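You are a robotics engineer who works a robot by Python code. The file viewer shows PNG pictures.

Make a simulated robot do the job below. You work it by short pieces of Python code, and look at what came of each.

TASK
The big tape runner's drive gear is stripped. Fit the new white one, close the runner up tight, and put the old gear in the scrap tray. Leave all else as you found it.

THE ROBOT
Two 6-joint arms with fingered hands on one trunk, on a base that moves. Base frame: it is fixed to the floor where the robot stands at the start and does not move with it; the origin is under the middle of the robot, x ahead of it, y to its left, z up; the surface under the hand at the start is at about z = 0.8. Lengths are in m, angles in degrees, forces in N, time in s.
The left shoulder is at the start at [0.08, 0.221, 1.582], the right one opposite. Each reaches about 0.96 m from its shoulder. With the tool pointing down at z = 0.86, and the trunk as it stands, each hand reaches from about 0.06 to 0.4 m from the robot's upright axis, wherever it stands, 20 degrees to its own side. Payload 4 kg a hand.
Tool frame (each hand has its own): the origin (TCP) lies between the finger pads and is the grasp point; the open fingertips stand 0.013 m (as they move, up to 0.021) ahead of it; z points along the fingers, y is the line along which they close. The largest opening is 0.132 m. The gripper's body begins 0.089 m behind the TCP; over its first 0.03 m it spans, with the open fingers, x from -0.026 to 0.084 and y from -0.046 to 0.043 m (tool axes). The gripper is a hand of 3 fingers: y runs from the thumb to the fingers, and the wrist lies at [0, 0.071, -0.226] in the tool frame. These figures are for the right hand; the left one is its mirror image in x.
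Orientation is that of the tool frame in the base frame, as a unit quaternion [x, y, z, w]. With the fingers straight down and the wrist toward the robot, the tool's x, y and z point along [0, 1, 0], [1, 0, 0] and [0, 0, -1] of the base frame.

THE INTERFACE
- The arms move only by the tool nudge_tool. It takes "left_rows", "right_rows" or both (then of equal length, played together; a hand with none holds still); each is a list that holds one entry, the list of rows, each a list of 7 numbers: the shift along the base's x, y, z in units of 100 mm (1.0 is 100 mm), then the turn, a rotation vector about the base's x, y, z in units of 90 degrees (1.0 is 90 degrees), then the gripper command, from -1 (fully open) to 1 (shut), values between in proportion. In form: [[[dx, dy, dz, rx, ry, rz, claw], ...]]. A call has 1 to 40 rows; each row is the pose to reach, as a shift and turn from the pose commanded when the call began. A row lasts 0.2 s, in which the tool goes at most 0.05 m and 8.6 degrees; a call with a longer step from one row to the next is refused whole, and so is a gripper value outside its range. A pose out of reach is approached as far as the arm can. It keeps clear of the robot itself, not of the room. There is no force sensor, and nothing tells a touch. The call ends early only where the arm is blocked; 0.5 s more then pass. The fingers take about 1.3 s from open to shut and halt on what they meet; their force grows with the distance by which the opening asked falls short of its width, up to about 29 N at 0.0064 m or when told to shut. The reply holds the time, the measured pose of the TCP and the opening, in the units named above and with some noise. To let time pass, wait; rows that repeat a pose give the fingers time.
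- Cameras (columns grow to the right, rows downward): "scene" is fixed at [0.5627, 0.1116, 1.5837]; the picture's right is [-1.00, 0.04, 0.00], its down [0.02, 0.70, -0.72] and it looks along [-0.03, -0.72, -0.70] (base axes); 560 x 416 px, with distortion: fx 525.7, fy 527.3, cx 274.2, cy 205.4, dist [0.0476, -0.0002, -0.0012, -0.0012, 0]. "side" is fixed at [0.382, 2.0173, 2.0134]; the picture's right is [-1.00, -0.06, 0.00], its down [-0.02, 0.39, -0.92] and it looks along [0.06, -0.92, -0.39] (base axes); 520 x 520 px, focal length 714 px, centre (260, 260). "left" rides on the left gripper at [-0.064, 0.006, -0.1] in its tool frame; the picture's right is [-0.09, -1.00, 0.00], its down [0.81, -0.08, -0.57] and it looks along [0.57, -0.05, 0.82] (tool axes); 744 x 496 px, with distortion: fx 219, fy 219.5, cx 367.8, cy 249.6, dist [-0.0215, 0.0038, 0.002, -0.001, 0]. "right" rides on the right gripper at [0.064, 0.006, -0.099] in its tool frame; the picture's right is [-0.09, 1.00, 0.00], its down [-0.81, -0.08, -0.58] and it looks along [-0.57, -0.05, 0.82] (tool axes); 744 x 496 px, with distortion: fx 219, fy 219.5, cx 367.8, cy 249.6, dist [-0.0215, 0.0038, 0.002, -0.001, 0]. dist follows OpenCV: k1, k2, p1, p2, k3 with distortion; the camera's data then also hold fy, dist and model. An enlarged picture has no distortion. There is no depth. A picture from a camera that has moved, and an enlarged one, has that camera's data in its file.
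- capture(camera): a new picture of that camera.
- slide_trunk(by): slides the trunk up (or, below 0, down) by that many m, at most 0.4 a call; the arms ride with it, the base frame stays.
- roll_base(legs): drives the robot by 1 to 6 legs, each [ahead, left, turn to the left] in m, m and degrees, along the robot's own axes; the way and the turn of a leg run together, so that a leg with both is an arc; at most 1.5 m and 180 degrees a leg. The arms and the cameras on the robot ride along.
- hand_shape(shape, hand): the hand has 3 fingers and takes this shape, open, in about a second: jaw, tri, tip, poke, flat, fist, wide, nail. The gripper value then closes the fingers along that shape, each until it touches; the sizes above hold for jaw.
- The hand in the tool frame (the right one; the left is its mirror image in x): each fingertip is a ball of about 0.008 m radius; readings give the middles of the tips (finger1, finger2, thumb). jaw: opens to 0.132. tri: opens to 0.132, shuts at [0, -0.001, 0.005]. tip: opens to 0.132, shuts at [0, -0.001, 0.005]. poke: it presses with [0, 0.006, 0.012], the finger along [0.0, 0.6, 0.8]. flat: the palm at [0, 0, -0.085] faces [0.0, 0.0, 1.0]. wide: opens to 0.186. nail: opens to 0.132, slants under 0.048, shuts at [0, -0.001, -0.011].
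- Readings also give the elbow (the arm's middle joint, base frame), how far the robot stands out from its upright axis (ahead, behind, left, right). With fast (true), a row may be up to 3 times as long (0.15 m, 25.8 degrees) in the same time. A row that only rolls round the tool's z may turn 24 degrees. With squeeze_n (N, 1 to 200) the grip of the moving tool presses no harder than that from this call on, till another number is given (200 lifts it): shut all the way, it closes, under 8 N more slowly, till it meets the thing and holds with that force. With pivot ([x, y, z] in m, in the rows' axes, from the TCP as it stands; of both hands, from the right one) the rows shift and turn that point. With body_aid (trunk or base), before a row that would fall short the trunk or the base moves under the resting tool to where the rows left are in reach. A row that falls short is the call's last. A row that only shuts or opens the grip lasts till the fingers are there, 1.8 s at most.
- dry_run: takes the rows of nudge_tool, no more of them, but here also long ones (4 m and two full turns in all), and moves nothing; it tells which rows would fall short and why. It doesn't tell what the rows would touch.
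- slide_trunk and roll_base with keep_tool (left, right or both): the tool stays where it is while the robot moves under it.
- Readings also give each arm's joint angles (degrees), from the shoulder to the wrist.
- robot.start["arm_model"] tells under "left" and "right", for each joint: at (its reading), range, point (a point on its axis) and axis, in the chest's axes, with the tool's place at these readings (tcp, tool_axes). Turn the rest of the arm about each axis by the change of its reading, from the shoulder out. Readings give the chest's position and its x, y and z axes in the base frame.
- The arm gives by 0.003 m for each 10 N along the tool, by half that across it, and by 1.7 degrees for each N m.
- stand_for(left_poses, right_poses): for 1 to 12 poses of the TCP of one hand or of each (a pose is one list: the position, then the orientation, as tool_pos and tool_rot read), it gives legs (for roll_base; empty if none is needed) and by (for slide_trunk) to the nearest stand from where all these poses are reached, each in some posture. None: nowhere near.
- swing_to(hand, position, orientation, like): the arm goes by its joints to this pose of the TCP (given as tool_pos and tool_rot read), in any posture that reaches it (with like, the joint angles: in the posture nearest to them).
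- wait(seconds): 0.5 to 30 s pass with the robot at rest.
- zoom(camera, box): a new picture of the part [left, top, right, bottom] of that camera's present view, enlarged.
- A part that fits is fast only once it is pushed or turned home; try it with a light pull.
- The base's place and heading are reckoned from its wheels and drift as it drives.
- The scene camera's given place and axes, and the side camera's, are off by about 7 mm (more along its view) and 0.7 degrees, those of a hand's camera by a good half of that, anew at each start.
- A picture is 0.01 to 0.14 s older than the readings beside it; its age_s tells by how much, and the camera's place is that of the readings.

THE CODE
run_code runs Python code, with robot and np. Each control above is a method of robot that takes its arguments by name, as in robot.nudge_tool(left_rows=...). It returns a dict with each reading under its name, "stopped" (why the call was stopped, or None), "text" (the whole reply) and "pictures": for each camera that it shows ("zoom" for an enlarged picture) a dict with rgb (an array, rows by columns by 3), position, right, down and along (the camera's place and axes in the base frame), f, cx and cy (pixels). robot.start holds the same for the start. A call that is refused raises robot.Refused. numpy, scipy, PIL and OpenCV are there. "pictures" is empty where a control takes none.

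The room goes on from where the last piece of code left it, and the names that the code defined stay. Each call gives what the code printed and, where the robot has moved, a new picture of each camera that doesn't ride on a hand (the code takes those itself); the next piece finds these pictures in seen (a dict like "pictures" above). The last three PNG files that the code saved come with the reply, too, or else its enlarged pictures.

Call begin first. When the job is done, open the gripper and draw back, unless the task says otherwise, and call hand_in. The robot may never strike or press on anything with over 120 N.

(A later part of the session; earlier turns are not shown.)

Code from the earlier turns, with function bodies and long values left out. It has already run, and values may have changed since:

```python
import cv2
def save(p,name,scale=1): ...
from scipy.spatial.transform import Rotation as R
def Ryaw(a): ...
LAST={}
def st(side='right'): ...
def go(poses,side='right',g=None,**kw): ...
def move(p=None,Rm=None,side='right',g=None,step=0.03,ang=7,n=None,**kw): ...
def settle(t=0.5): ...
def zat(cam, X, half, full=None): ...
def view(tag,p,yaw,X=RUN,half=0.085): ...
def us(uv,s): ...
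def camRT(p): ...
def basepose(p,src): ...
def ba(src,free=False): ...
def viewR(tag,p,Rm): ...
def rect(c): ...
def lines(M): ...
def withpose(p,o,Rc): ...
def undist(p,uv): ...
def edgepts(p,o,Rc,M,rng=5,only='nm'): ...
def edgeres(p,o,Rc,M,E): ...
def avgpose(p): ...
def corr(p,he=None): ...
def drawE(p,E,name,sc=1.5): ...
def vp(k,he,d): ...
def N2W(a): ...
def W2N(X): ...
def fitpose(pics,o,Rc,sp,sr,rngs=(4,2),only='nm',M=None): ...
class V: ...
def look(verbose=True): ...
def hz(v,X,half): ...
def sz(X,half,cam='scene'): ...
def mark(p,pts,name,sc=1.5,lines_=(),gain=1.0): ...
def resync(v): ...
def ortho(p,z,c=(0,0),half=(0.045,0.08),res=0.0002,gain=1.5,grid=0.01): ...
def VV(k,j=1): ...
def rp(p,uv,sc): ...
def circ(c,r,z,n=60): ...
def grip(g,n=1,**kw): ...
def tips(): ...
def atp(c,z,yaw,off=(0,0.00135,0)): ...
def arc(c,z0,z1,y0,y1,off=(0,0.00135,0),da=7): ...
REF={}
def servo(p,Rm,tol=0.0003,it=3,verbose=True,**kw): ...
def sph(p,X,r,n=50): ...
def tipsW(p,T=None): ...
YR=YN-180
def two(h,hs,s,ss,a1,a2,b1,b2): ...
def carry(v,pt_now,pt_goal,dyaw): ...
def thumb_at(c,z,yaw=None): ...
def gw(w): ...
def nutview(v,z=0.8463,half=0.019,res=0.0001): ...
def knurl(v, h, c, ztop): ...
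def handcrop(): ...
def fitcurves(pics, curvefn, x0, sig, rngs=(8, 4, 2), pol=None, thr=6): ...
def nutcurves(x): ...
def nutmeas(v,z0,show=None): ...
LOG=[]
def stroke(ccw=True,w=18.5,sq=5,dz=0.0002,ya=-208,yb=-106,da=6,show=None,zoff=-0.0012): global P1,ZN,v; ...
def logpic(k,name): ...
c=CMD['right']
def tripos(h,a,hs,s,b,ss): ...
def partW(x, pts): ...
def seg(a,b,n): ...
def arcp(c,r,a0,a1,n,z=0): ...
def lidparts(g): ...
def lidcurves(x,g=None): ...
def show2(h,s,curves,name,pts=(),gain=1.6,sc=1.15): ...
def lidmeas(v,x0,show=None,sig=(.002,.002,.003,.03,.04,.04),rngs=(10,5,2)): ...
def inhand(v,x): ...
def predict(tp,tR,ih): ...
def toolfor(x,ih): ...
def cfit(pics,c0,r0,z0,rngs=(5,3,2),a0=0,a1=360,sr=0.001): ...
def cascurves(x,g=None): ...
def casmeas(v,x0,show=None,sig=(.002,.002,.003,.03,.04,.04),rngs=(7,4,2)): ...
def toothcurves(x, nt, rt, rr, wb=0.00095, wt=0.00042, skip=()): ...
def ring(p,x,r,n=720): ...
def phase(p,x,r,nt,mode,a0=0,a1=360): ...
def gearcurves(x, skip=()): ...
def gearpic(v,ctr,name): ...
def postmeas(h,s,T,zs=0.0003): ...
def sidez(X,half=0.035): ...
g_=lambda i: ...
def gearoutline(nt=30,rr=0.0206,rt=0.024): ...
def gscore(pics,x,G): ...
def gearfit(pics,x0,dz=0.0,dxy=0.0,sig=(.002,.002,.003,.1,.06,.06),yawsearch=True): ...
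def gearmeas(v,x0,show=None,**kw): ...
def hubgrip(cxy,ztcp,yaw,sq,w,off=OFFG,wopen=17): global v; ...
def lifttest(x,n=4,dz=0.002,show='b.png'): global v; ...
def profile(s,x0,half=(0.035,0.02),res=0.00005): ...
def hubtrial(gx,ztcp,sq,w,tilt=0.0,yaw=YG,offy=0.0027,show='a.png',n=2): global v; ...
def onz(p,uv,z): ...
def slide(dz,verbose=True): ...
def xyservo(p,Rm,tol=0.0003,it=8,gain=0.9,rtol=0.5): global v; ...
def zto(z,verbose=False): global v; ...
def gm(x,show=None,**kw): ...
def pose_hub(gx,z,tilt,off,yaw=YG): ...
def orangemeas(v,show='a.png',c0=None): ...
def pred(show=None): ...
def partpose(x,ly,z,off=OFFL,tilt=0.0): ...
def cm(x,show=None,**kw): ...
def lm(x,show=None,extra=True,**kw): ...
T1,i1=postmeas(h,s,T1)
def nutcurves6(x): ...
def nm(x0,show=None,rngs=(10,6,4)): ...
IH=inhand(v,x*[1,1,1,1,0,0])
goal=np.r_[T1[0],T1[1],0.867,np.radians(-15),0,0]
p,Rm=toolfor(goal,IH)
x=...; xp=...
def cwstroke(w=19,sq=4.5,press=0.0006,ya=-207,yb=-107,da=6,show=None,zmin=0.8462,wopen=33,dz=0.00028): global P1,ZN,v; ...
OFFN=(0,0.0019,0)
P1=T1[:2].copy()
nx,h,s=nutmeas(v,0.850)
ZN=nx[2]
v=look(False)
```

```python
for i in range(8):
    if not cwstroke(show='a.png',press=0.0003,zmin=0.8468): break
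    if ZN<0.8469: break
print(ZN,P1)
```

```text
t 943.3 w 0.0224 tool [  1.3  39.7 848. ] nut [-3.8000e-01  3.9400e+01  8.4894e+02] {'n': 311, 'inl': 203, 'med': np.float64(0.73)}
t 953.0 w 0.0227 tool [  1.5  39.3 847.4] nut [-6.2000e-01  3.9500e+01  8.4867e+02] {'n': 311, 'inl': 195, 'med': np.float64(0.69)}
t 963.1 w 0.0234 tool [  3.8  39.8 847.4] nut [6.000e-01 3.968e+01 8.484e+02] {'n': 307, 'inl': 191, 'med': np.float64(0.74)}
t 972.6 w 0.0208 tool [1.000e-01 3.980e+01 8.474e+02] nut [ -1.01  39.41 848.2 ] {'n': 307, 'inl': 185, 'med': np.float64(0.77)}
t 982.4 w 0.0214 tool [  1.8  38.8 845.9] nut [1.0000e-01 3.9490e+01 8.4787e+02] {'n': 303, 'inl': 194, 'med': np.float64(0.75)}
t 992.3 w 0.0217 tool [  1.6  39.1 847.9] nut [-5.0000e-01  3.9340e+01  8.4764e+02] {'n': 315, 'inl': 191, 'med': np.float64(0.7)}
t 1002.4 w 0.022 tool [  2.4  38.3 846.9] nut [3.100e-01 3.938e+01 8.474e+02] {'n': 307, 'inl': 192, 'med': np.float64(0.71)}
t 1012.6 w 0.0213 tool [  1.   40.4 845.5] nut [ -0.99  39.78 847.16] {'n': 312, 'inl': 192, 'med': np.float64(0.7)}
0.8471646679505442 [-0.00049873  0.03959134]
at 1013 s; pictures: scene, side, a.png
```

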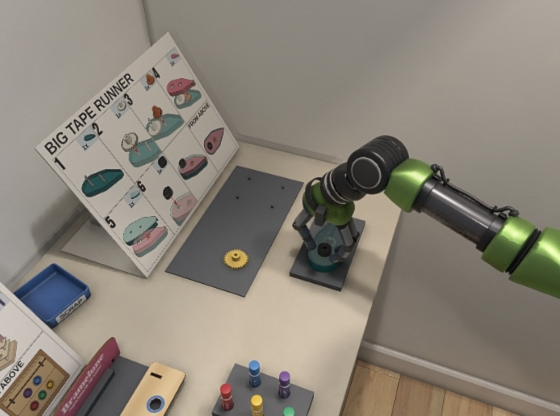

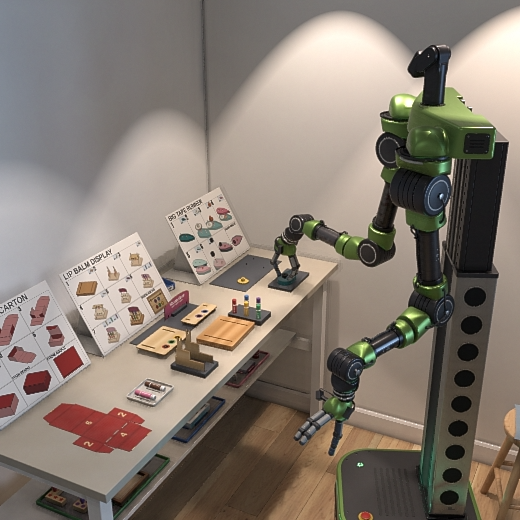

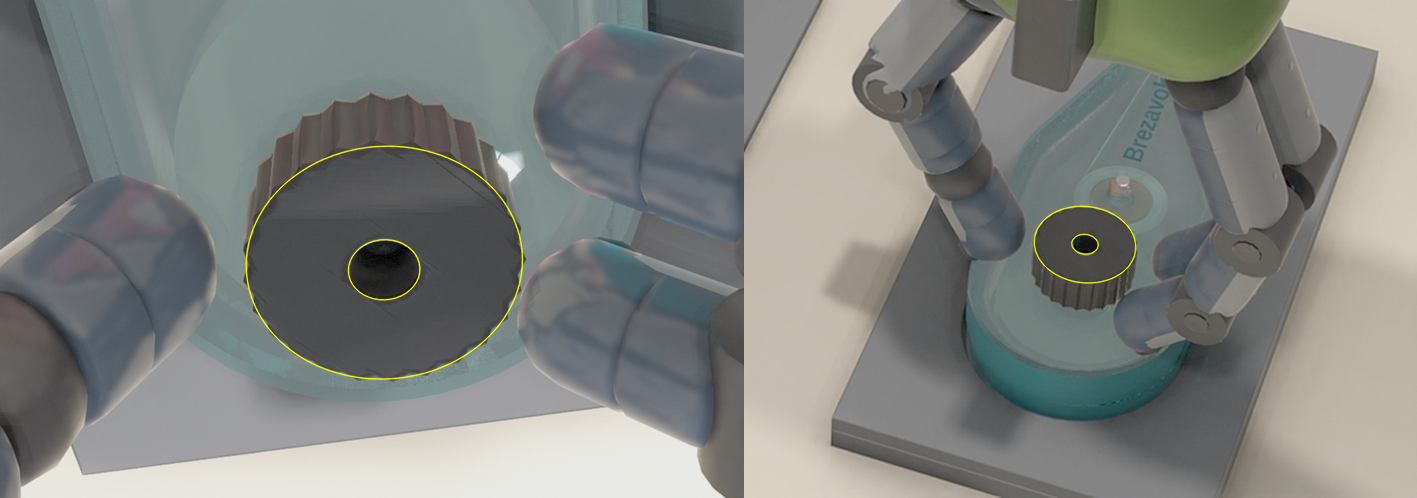

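```python
for i in range(3):
    if not cwstroke(show='a.png',press=0.0003,zmin=0.8468): break
    if ZN<0.8465: break
print(ZN,P1); logpic(3,'b.png')
```

```text
t 1023.0 w 0.0221 tool [  1.2  39.  846.8] nut [-3.3000e-01  3.9620e+01  8.4694e+02] {'n': 308, 'inl': 194, 'med': np.float64(0.69)}
t 1032.5 w 0.021 tool [  1.4  39.5 845.6] nut [-2.3000e-01  3.9590e+01  8.4672e+02] {'n': 305, 'inl': 190, 'med': np.float64(0.72)}
t 1042.6 w 0.0212 tool [  2.1  39.8 846.6] nut [5.1000e-01 3.9930e+01 8.4643e+02] {'n': 305, 'inl': 191, 'med': np.float64(0.74)}
0.8464333198767549 [9.24952405e-05 3.97656680e-02]
at 1043 s; pictures: scene, side, a.png, b.png
```

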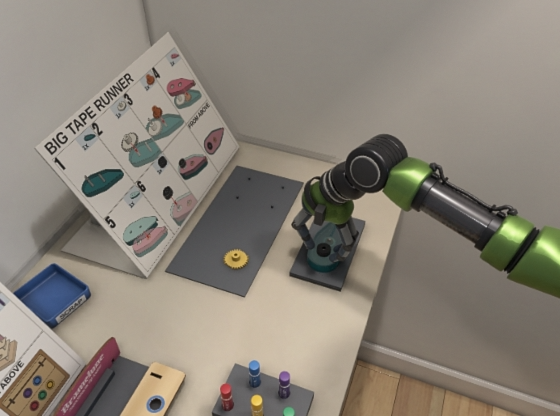

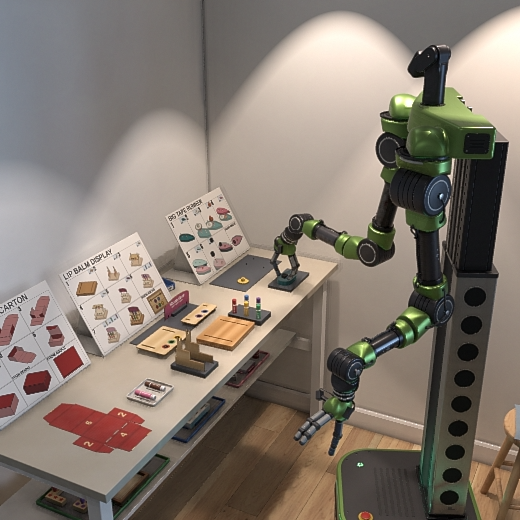

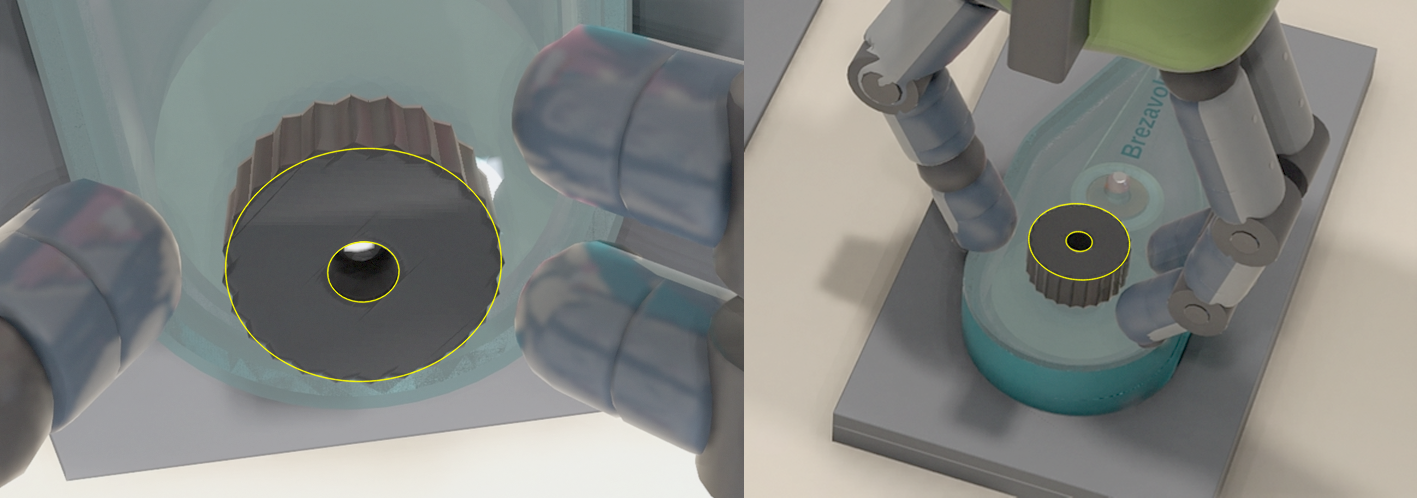

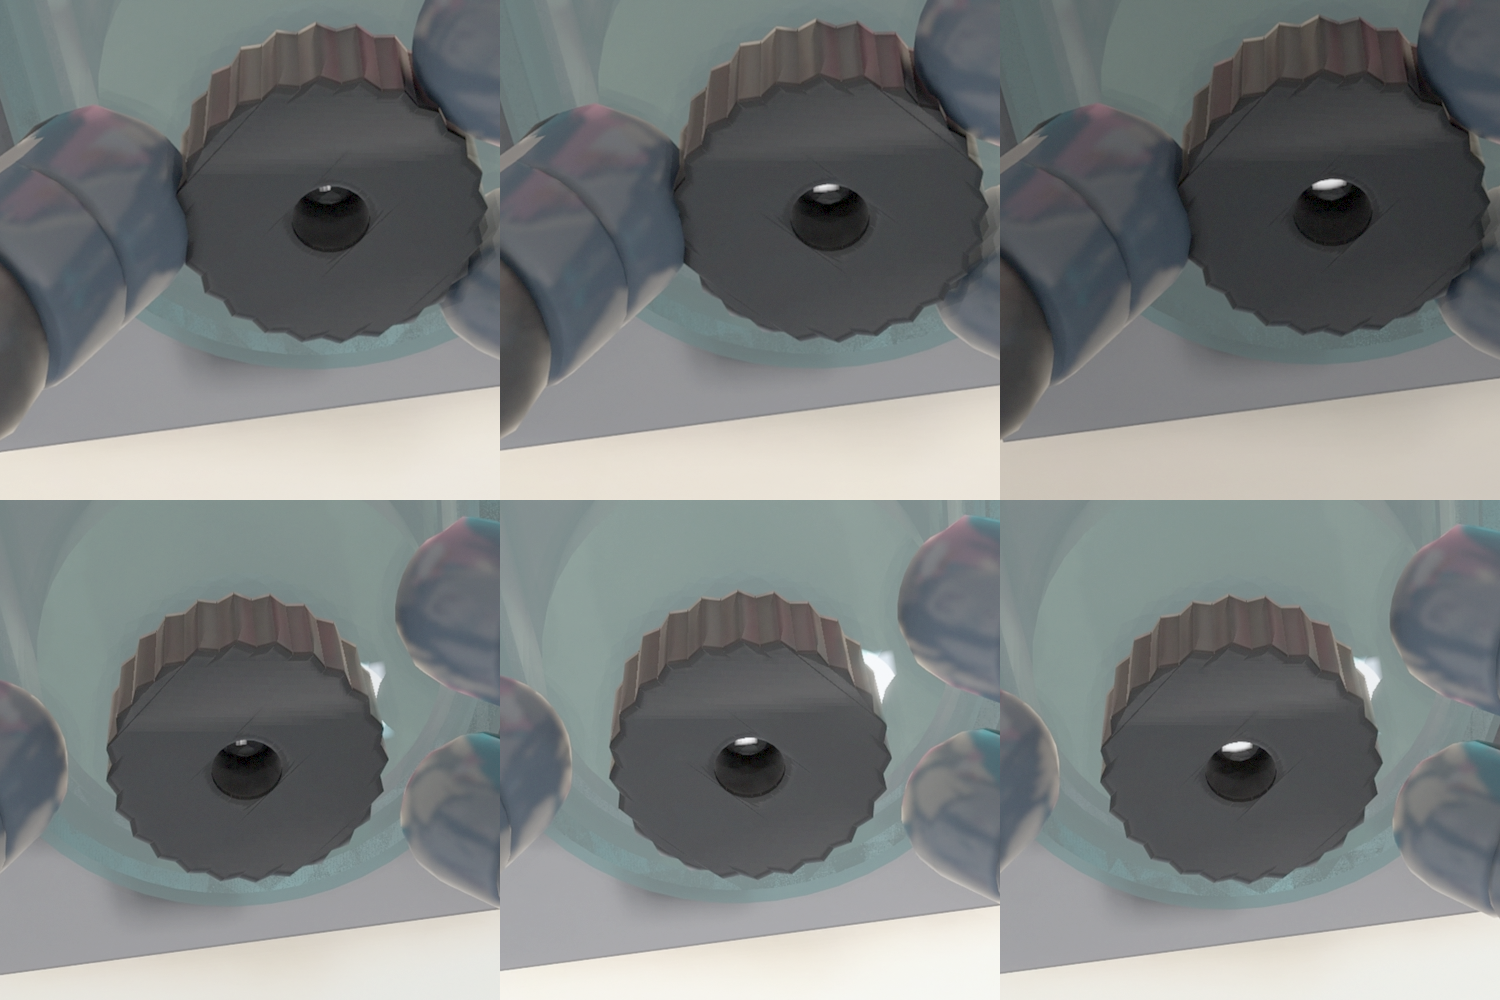

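```python
def g18(i): return (255*(i/255.)**0.55).astype(np.uint8)
def nosecrop(): return sz(N2W([0,-0.01,0.825]),0.055)['rgb']
def noseshift(a,b,box):
    A=cv2.cvtColor(a,cv2.COLOR_RGB2GRAY).astype(np.float32); B=cv2.cvtColor(b,cv2.COLOR_RGB2GRAY).astype(np.float32)
    l,t,r,bt=box; m=cv2.matchTemplate(B[max(t-25,0):bt+25,max(l-25,0):r+25],A[t:bt,l:r],cv2.TM_CCOEFF_NORMED); _,mx,_,loc=cv2.minMaxLoc(m)
    return loc[0]+max(l-25,0)-l,loc[1]+max(t-25,0)-t,round(mx,2)
def segstroke(yaws,sq=4.5,w=19,z=0.8465,press=0.0006,name='a.png',ya=-207):
    global v,ZN,P1
    resync(v); go(arc(P1,z+0.0005,z+0.0005,ya,yaws[0],OFFN,da=8)); settle(); 
    grip(gw(w),2,squeeze_n=sq); move(*atp(P1,z-press,yaws[0],OFFN)); H=[handcrop()]; S=[nosecrop()]
    for a,b in zip(yaws[:-1],yaws[1:]):
        go(arc(P1,z-press,z-press,a,b,OFFN,da=4)); H.append(handcrop()); S.append(nosecrop()); print(b,end=' '); tips()
    grip(gw(33),2)
    if yaws[-1]!=ya: go(arc(P1,z+0.0005,z+0.0005,yaws[-1],ya,OFFN,da=8))
    settle(); v=look(False); x,h,s=nutmeas(v,ZN); LOG.append((x,h,s,H[-1]))
    if np.linalg.norm(x[:2]-P1)<0.002 and abs(x[2]-ZN)<0.001: ZN=x[2]; P1=0.5*(P1+x[:2])
    Hs=np.hstack([g18(i)[:400,230:630] for i in H]); Ss=np.hstack([g18(i)[8:408,80:480] for i in S]); save(np.vstack([Hs,Ss]),name,min(1,2000/Hs.shape[1]))
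    return H,S
H,S=segstroke([-107,-132,-157,-182,-207])
```

```text
-132 w 0.0223 [[12.1, 18.2, 4.1], [-12.3, 17.6, 3.8], [-0.7, -18.5, 4.0]]
-157 w 0.0224 [[12.2, 16.7, 5.0], [-12.3, 17.6, 3.8], [0.0, -19.8, 4.4]]
-182 w 0.0202 [[11.8, 18.2, 5.8], [-12.3, 17.6, 3.8], [0.0, -19.8, 4.4]]
-207 w 0.0217 [[11.8, 18.2, 5.8], [-12.3, 17.6, 3.8], [0.0, -19.8, 4.4]]
nut [5.4000e-01 3.9530e+01 8.4616e+02] {'n': 305, 'inl': 178, 'med': np.float64(0.77)}
at 1057 s; pictures: scene, side, a.png
```

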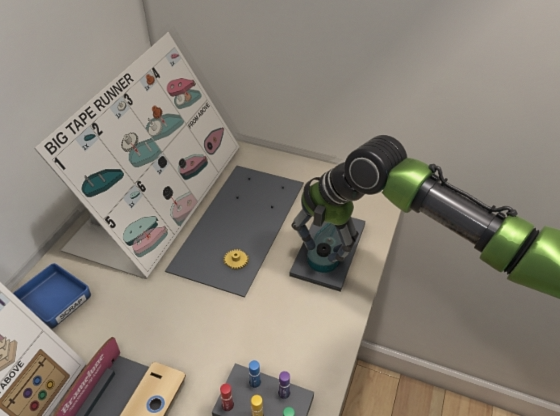

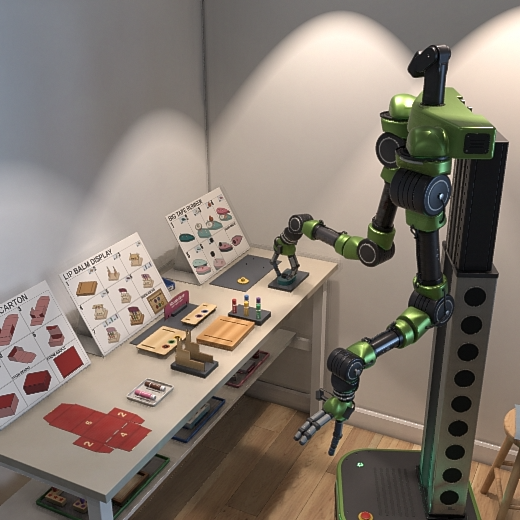

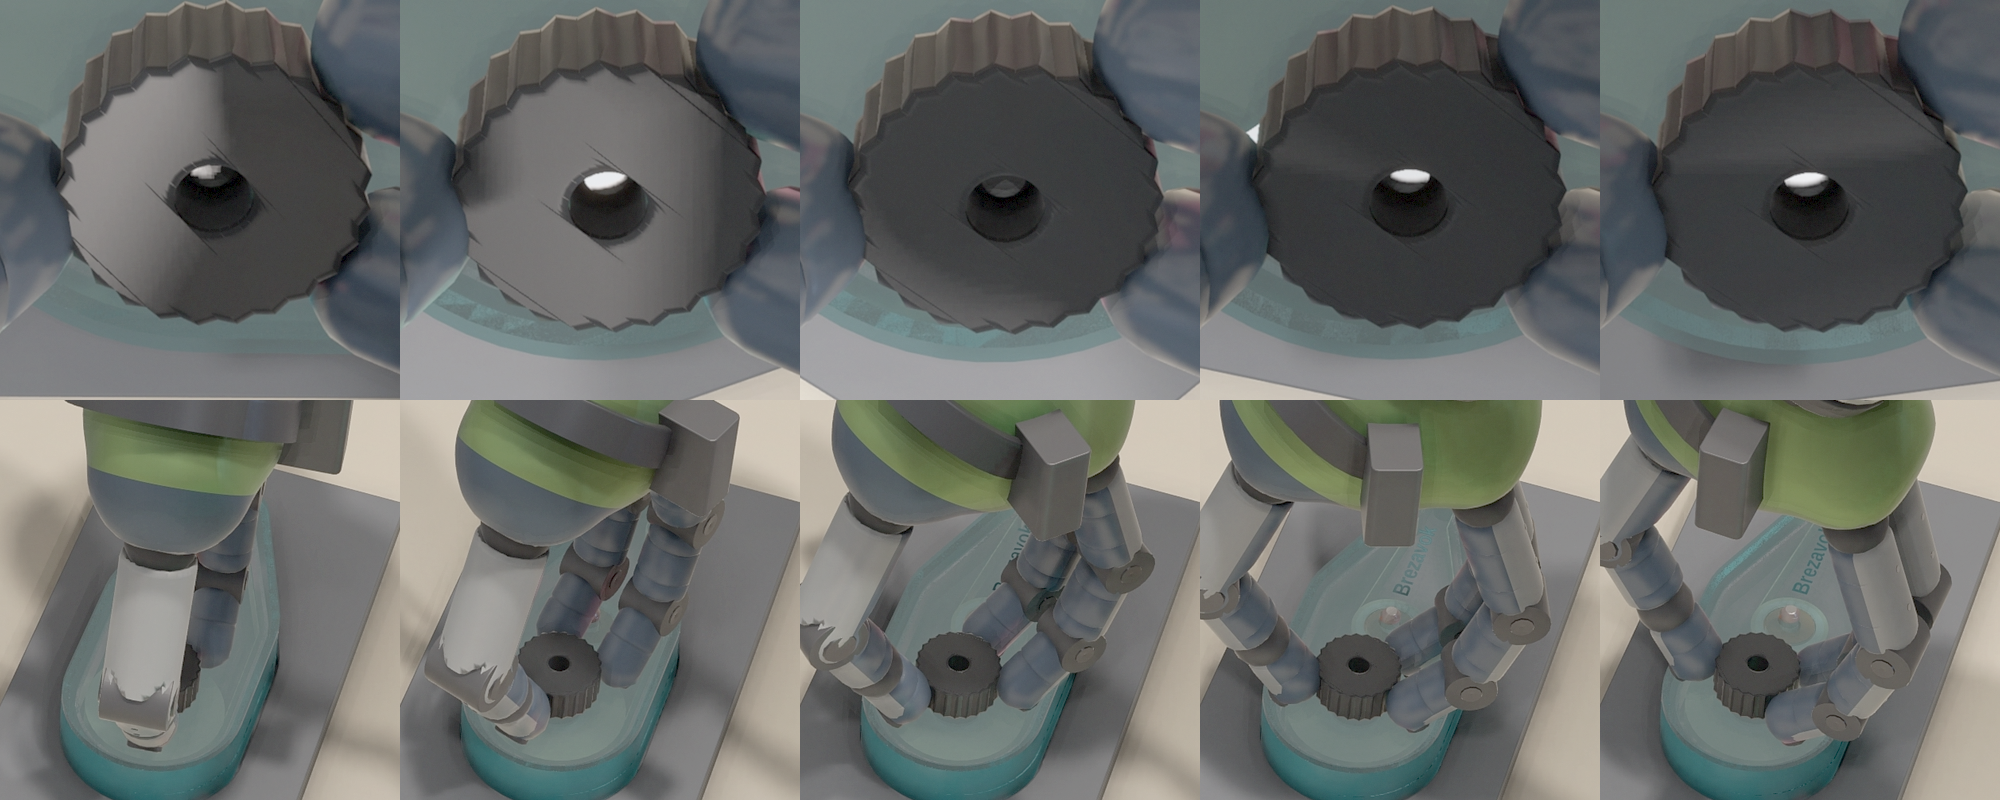

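```python
H,S=segstroke([-147,-162,-177,-192,-207])
```

```text
-162 w 0.021 [[11.9, 18.0, 5.4], [-12.4, 16.5, 4.9], [-0.1, -19.4, 4.0]]
-177 w 0.0213 [[11.9, 18.0, 5.4], [-12.4, 16.5, 4.9], [-0.1, -19.4, 4.0]]
-192 w 0.0198 [[11.9, 18.0, 5.4], [-12.4, 16.5, 4.9], [-0.1, -19.4, 4.0]]
-207 w 0.0208 [[11.9, 18.0, 5.4], [-11.4, 18.2, 4.7], [-0.1, -19.4, 4.0]]
nut [-1.200e-01  3.922e+01  8.460e+02] {'n': 309, 'inl': 193, 'med': np.float64(0.69)}
at 1068 s; pictures: scene, side, a.png
```

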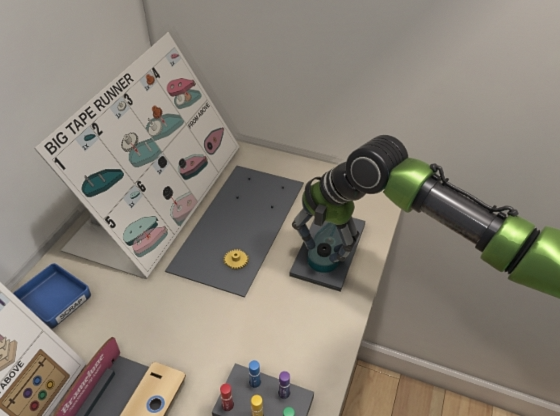

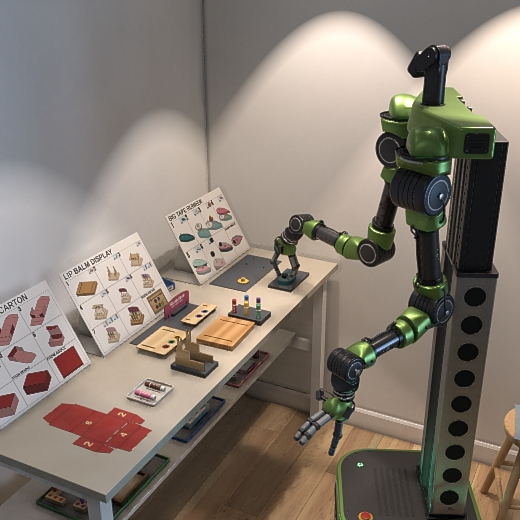

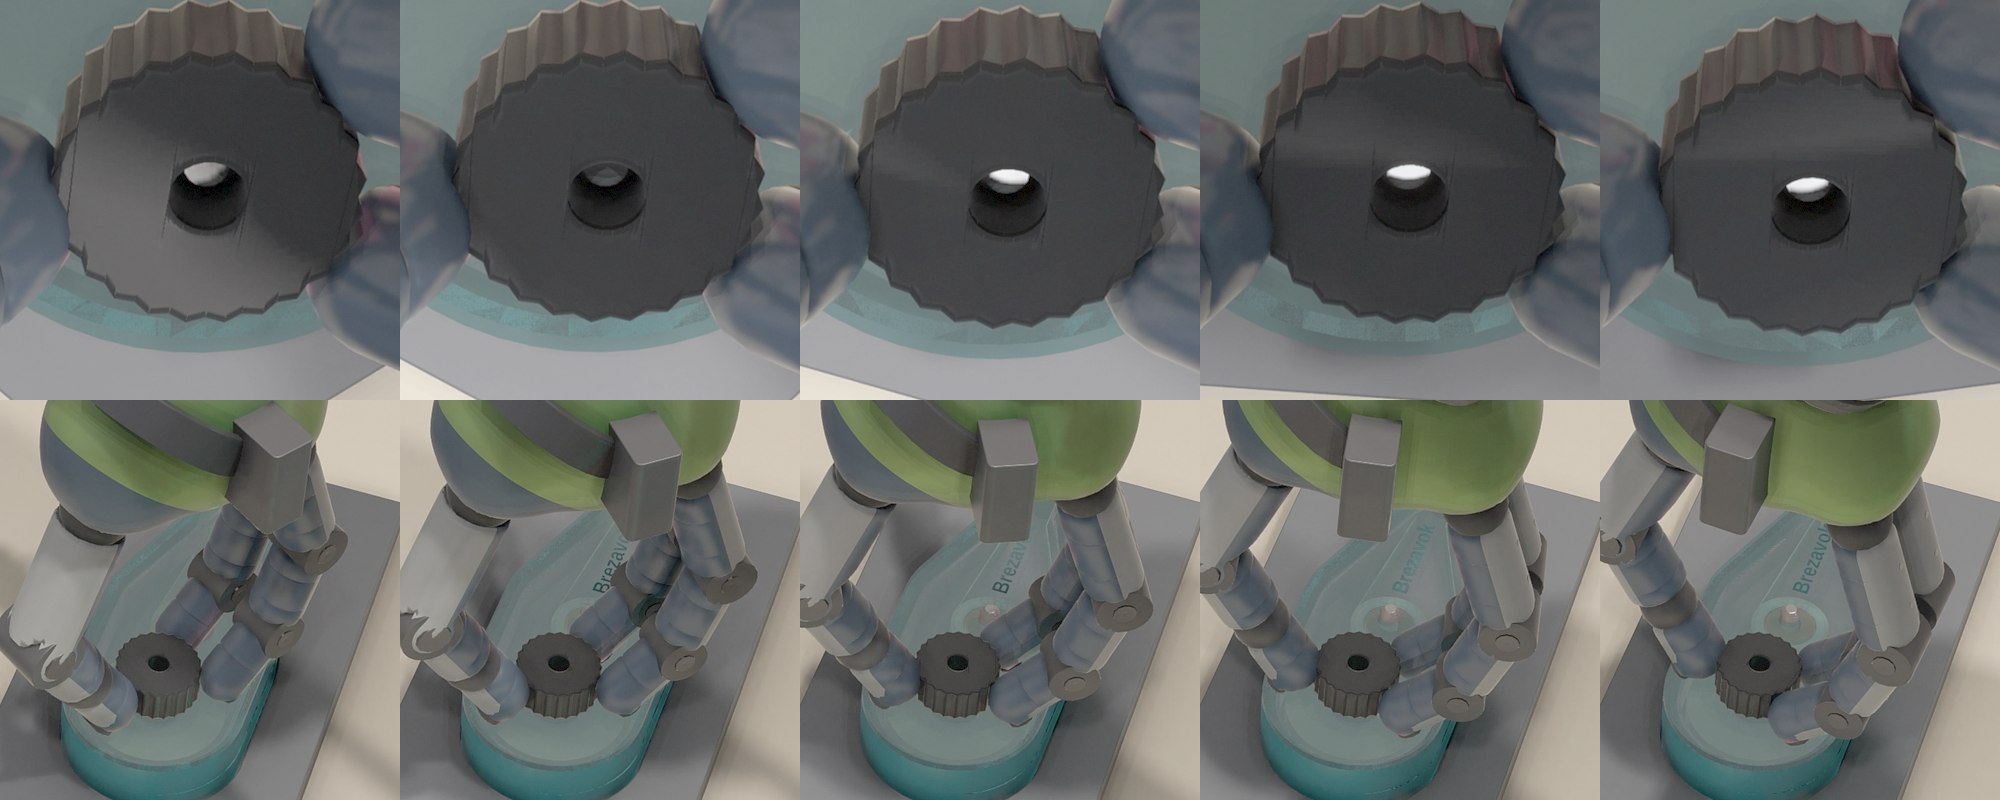

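```python
H,S=segstroke([-159,-171,-183,-195,-207])
```

```text
-171 w 0.0212 [[12.2, 18.1, 5.1], [-12.7, 17.0, 5.1], [-0.2, -18.7, 3.2]]
-183 w 0.0211 [[11.6, 16.7, 4.9], [-12.7, 17.0, 5.1], [-0.2, -18.7, 3.2]]
-195 w 0.0211 [[11.6, 16.7, 4.9], [-12.7, 17.0, 5.1], [-0.2, -18.7, 3.2]]
-207 w 0.0212 [[11.6, 16.7, 4.9], [-12.7, 17.0, 5.1], [-0.2, -18.7, 3.2]]
nut [  0.    40.43 846.06] {'n': 310, 'inl': 183, 'med': np.float64(0.8)}
at 1079 s; pictures: scene, side, a.png
```

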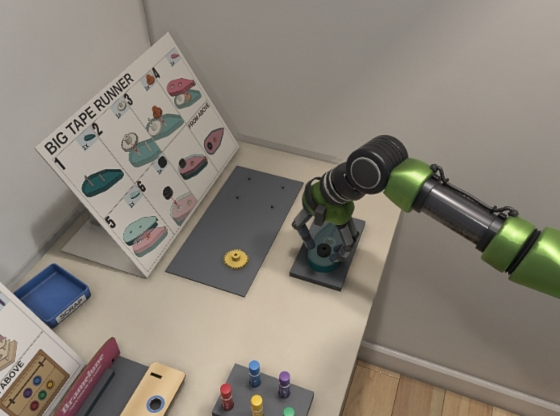

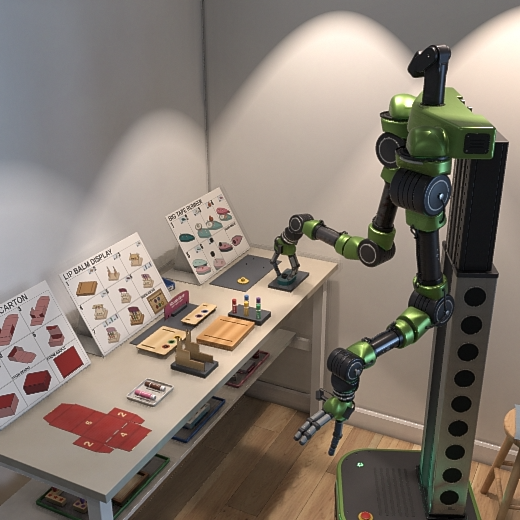

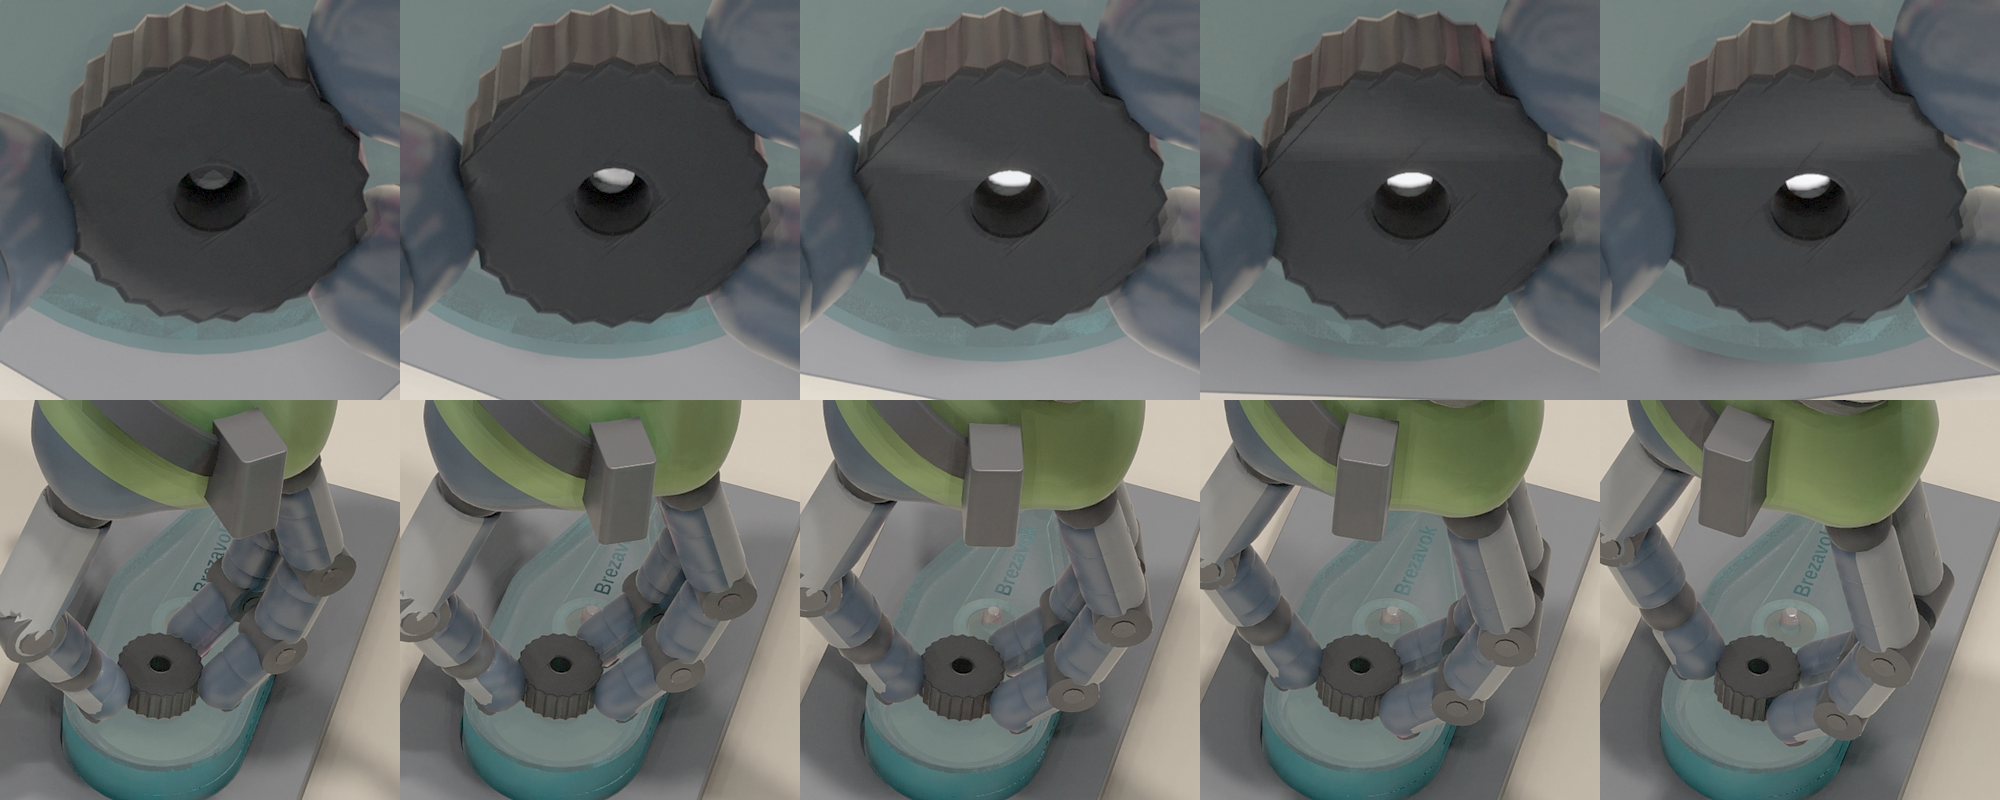

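```python
H,S=segstroke([-159,-171,-183,-195,-207])
```

```text
-171 w 0.0225 [[11.7, 18.1, 4.0], [-11.8, 18.1, 4.4], [0.2, -18.9, 4.2]]
-183 w 0.022 [[11.7, 17.9, 5.1], [-11.8, 18.1, 4.4], [0.2, -18.9, 4.2]]
-195 w 0.0216 [[12.6, 17.8, 5.2], [-11.8, 18.1, 4.4], [0.2, -18.9, 4.2]]
-207 w 0.0219 [[12.1, 16.8, 3.8], [-12.6, 19.4, 4.7], [0.2, -18.9, 4.2]]
nut [4.8000e-01 4.0160e+01 8.4589e+02] {'n': 307, 'inl': 194, 'med': np.float64(0.73)}
at 1089 s; pictures: scene, side, a.png
```

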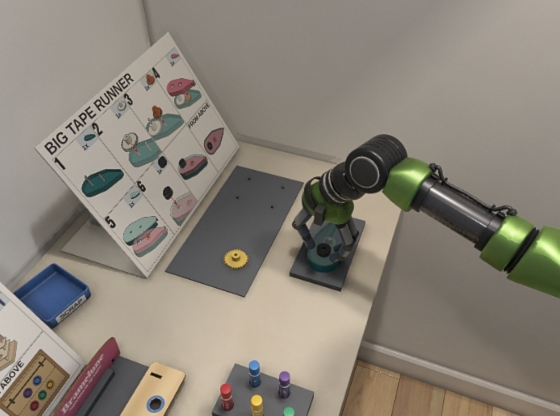

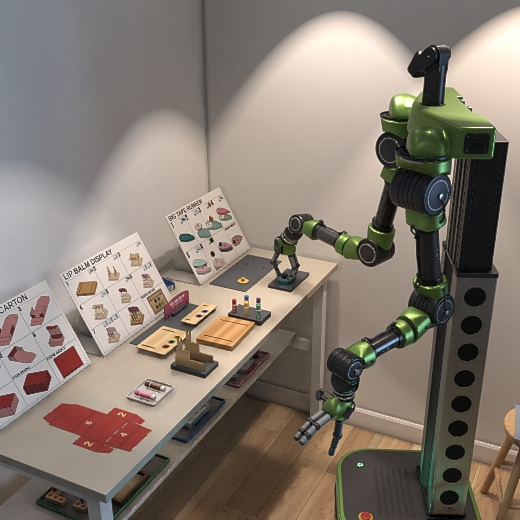

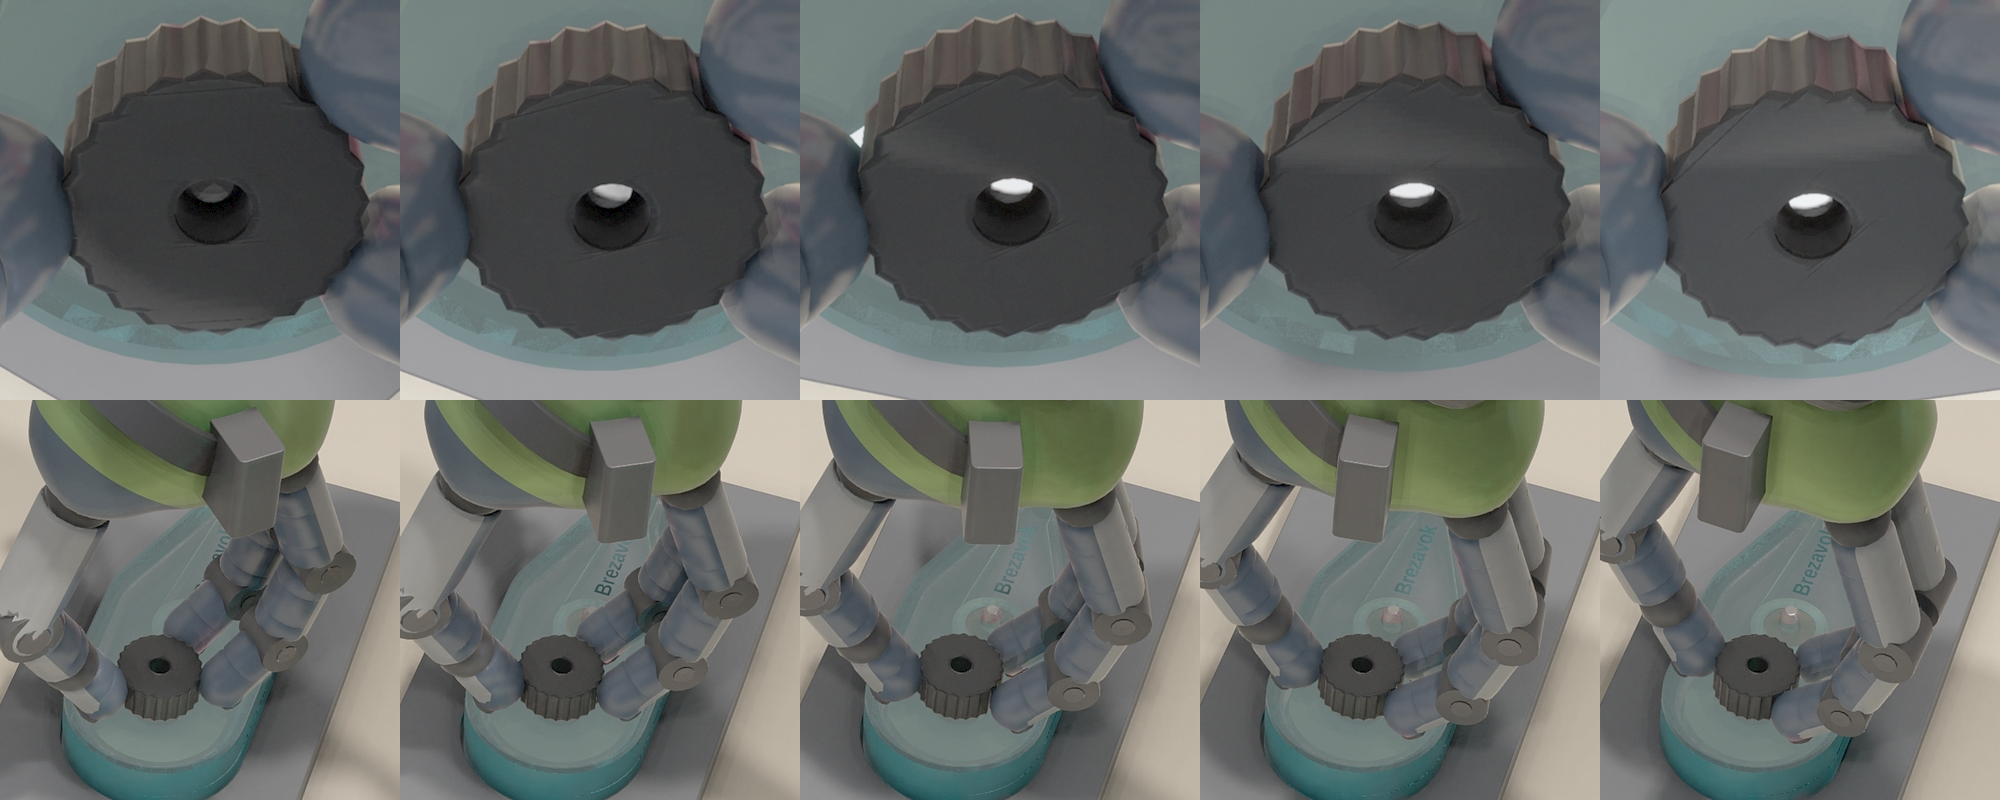

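```python
def nutortho(l):
    x,h=l[0],l[1]; return ortho(h,x[2],c=x[:2],half=(0.016,0.016),res=0.00007,gain=2.2,grid=0)
A=nutortho(LOG[-1]); A0=nutortho(LOG[-2]); l0=lidmeas(v,np.r_[P1,0.831,np.radians(-1),0,0])
H,S=segstroke([-183,-189,-195,-201,-207],sq=7,w=17,press=0.0012)
B=nutortho(LOG[-1]); l1=lidmeas(v,np.r_[P1,0.831,np.radians(-1),0,0])
save(np.hstack([A0,A,B]),'b.png')
```

```text
lid [  1.01  40.12 830.93] yaw,pitch,roll [-1.23 -0.15  0.35] {'n': 148, 'inl': 115, 'med': np.float64(0.24)}
-189 w 0.0216 [[12.2, 17.6, 5.3], [-12.2, 17.5, 5.2], [-0.5, -17.9, 3.0]]
-195 w 0.0216 [[12.1, 17.4, 5.9], [-12.2, 17.5, 5.2], [-0.5, -17.9, 3.0]]
-201 w 0.0216 [[12.1, 17.4, 5.9], [-12.2, 17.5, 5.2], [-0.5, -17.9, 3.0]]
-207 w 0.0221 [[12.1, 17.4, 5.9], [-12.2, 17.5, 5.2], [-0.5, -17.9, 3.0]]
nut [1.4000e-01 3.9990e+01 8.4575e+02] {'n': 309, 'inl': 194, 'med': np.float64(0.71)}
lid [4.8000e-01 3.9760e+01 8.3095e+02] yaw,pitch,roll [-0.55  0.23  0.12] {'n': 139, 'inl': 117, 'med': np.float64(0.25)}
at 1098 s; pictures: scene, side, a.png, b.png
```

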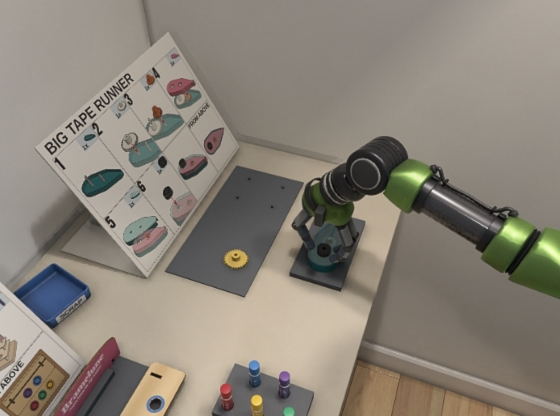

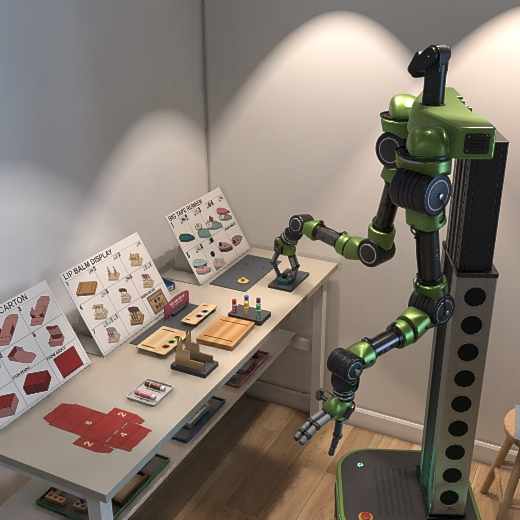

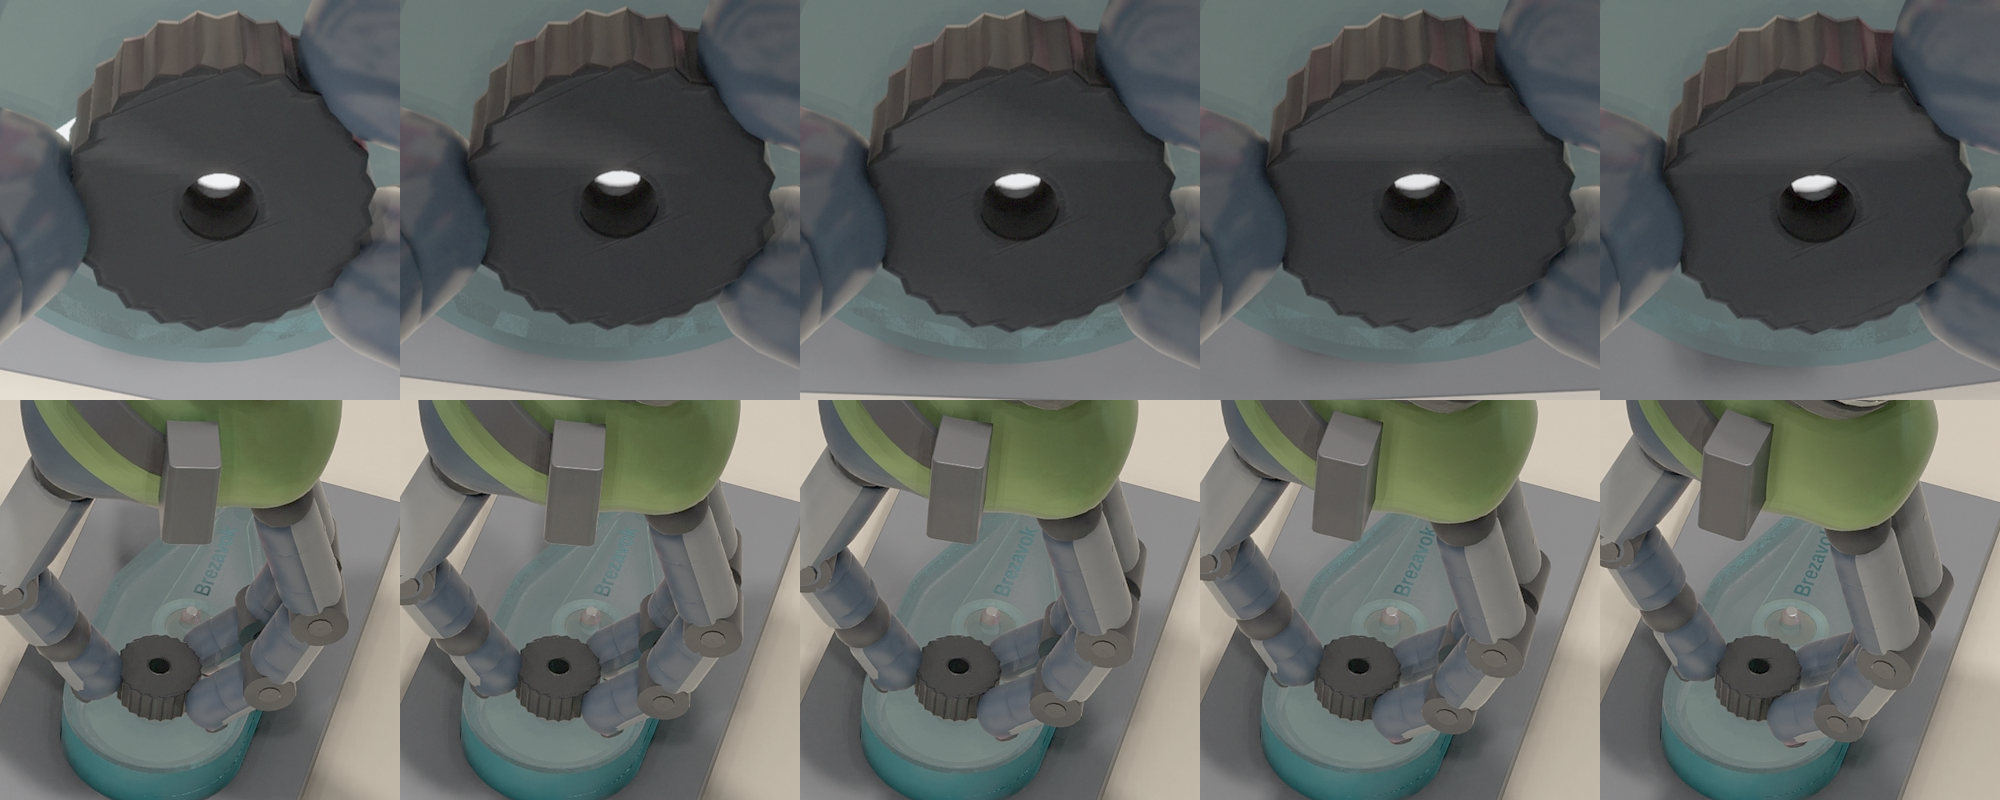

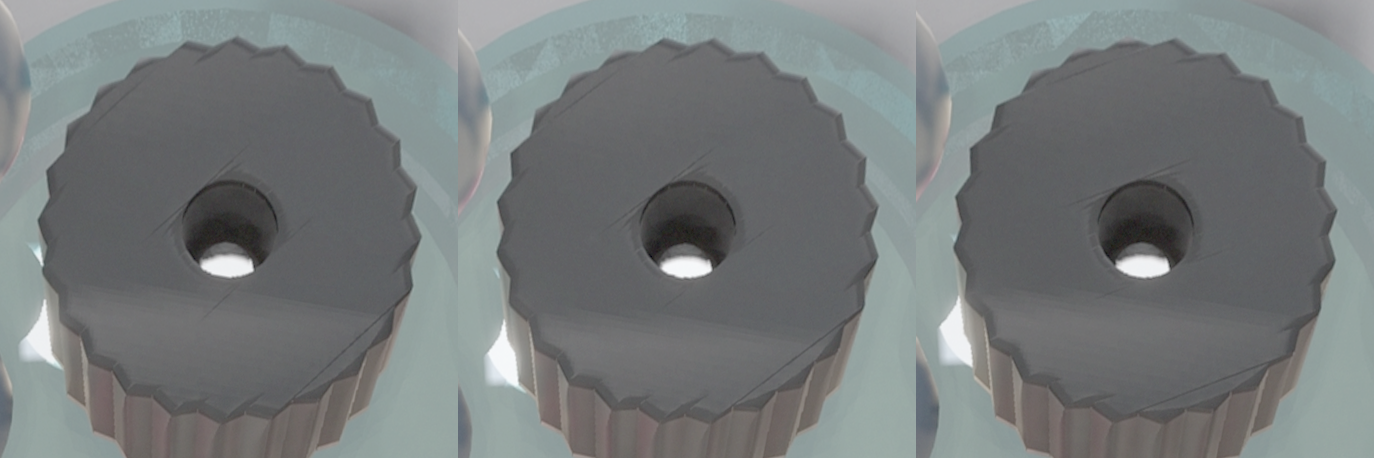

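```python
x0,info,_=fitcurves([REF['h_nut'],REF['s_nut']],nutcurves,[-0.0003,0.0401,0.846],[0.002,0.002,0.003],(10,6,4)); print('orig',x0*1000,info)
print([round(l[0][2]*1000,2) for l in LOG])
O=ortho(REF['h_nut'],x0[2],c=x0[:2],half=(0.016,0.016),res=0.00007,gain=2.2,grid=0)
save(np.hstack([O,B]),'b.png'); show2(REF['h_nut'],REF['s_nut'],[c_[0] for c_ in nutcurves(x0)],'a.png',gain=1.7)
print(W2N(REF['v'].tp)*1000, np.degrees(R.from_matrix(REF['v'].tR@Ryaw(YR).T).as_rotvec()))
```

```text
orig [-2.54935772e-01  4.00961735e+01  8.46017416e+02] {'n': 315, 'inl': 185, 'med': np.float64(0.79)}
[np.float64(846.33), np.float64(846.61), np.float64(846.76), np.float64(847.11), np.float64(847.3), np.float64(847.54), np.float64(847.63), np.float64(847.87), np.float64(848.15), np.float64(848.62), np.float64(848.69), np.float64(848.91), np.float64(849.23), np.float64(849.54), np.float64(849.8), np.float64(849.96), np.float64(849.92), np.float64(849.72), np.float64(849.42), np.float64(849.13), np.float64(848.94), np.float64(848.67), np.float64(848.4), np.float64(848.2), np.float64(847.87), np.float64(847.64), np.float64(847.4), np.float64(847.16), np.float64(846.94), np.float64(846.72), np.float64(846.43), np.float64(846.16), np.float64(846.0), np.float64(846.06), np.float64(845.89), np.float64(845.75)]
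[  1.53922242  39.48247504 868.79058421] [ 0.06288293 -0.04190898 -4.96713103]
at 1098 s; pictures: b.png, a.png
```

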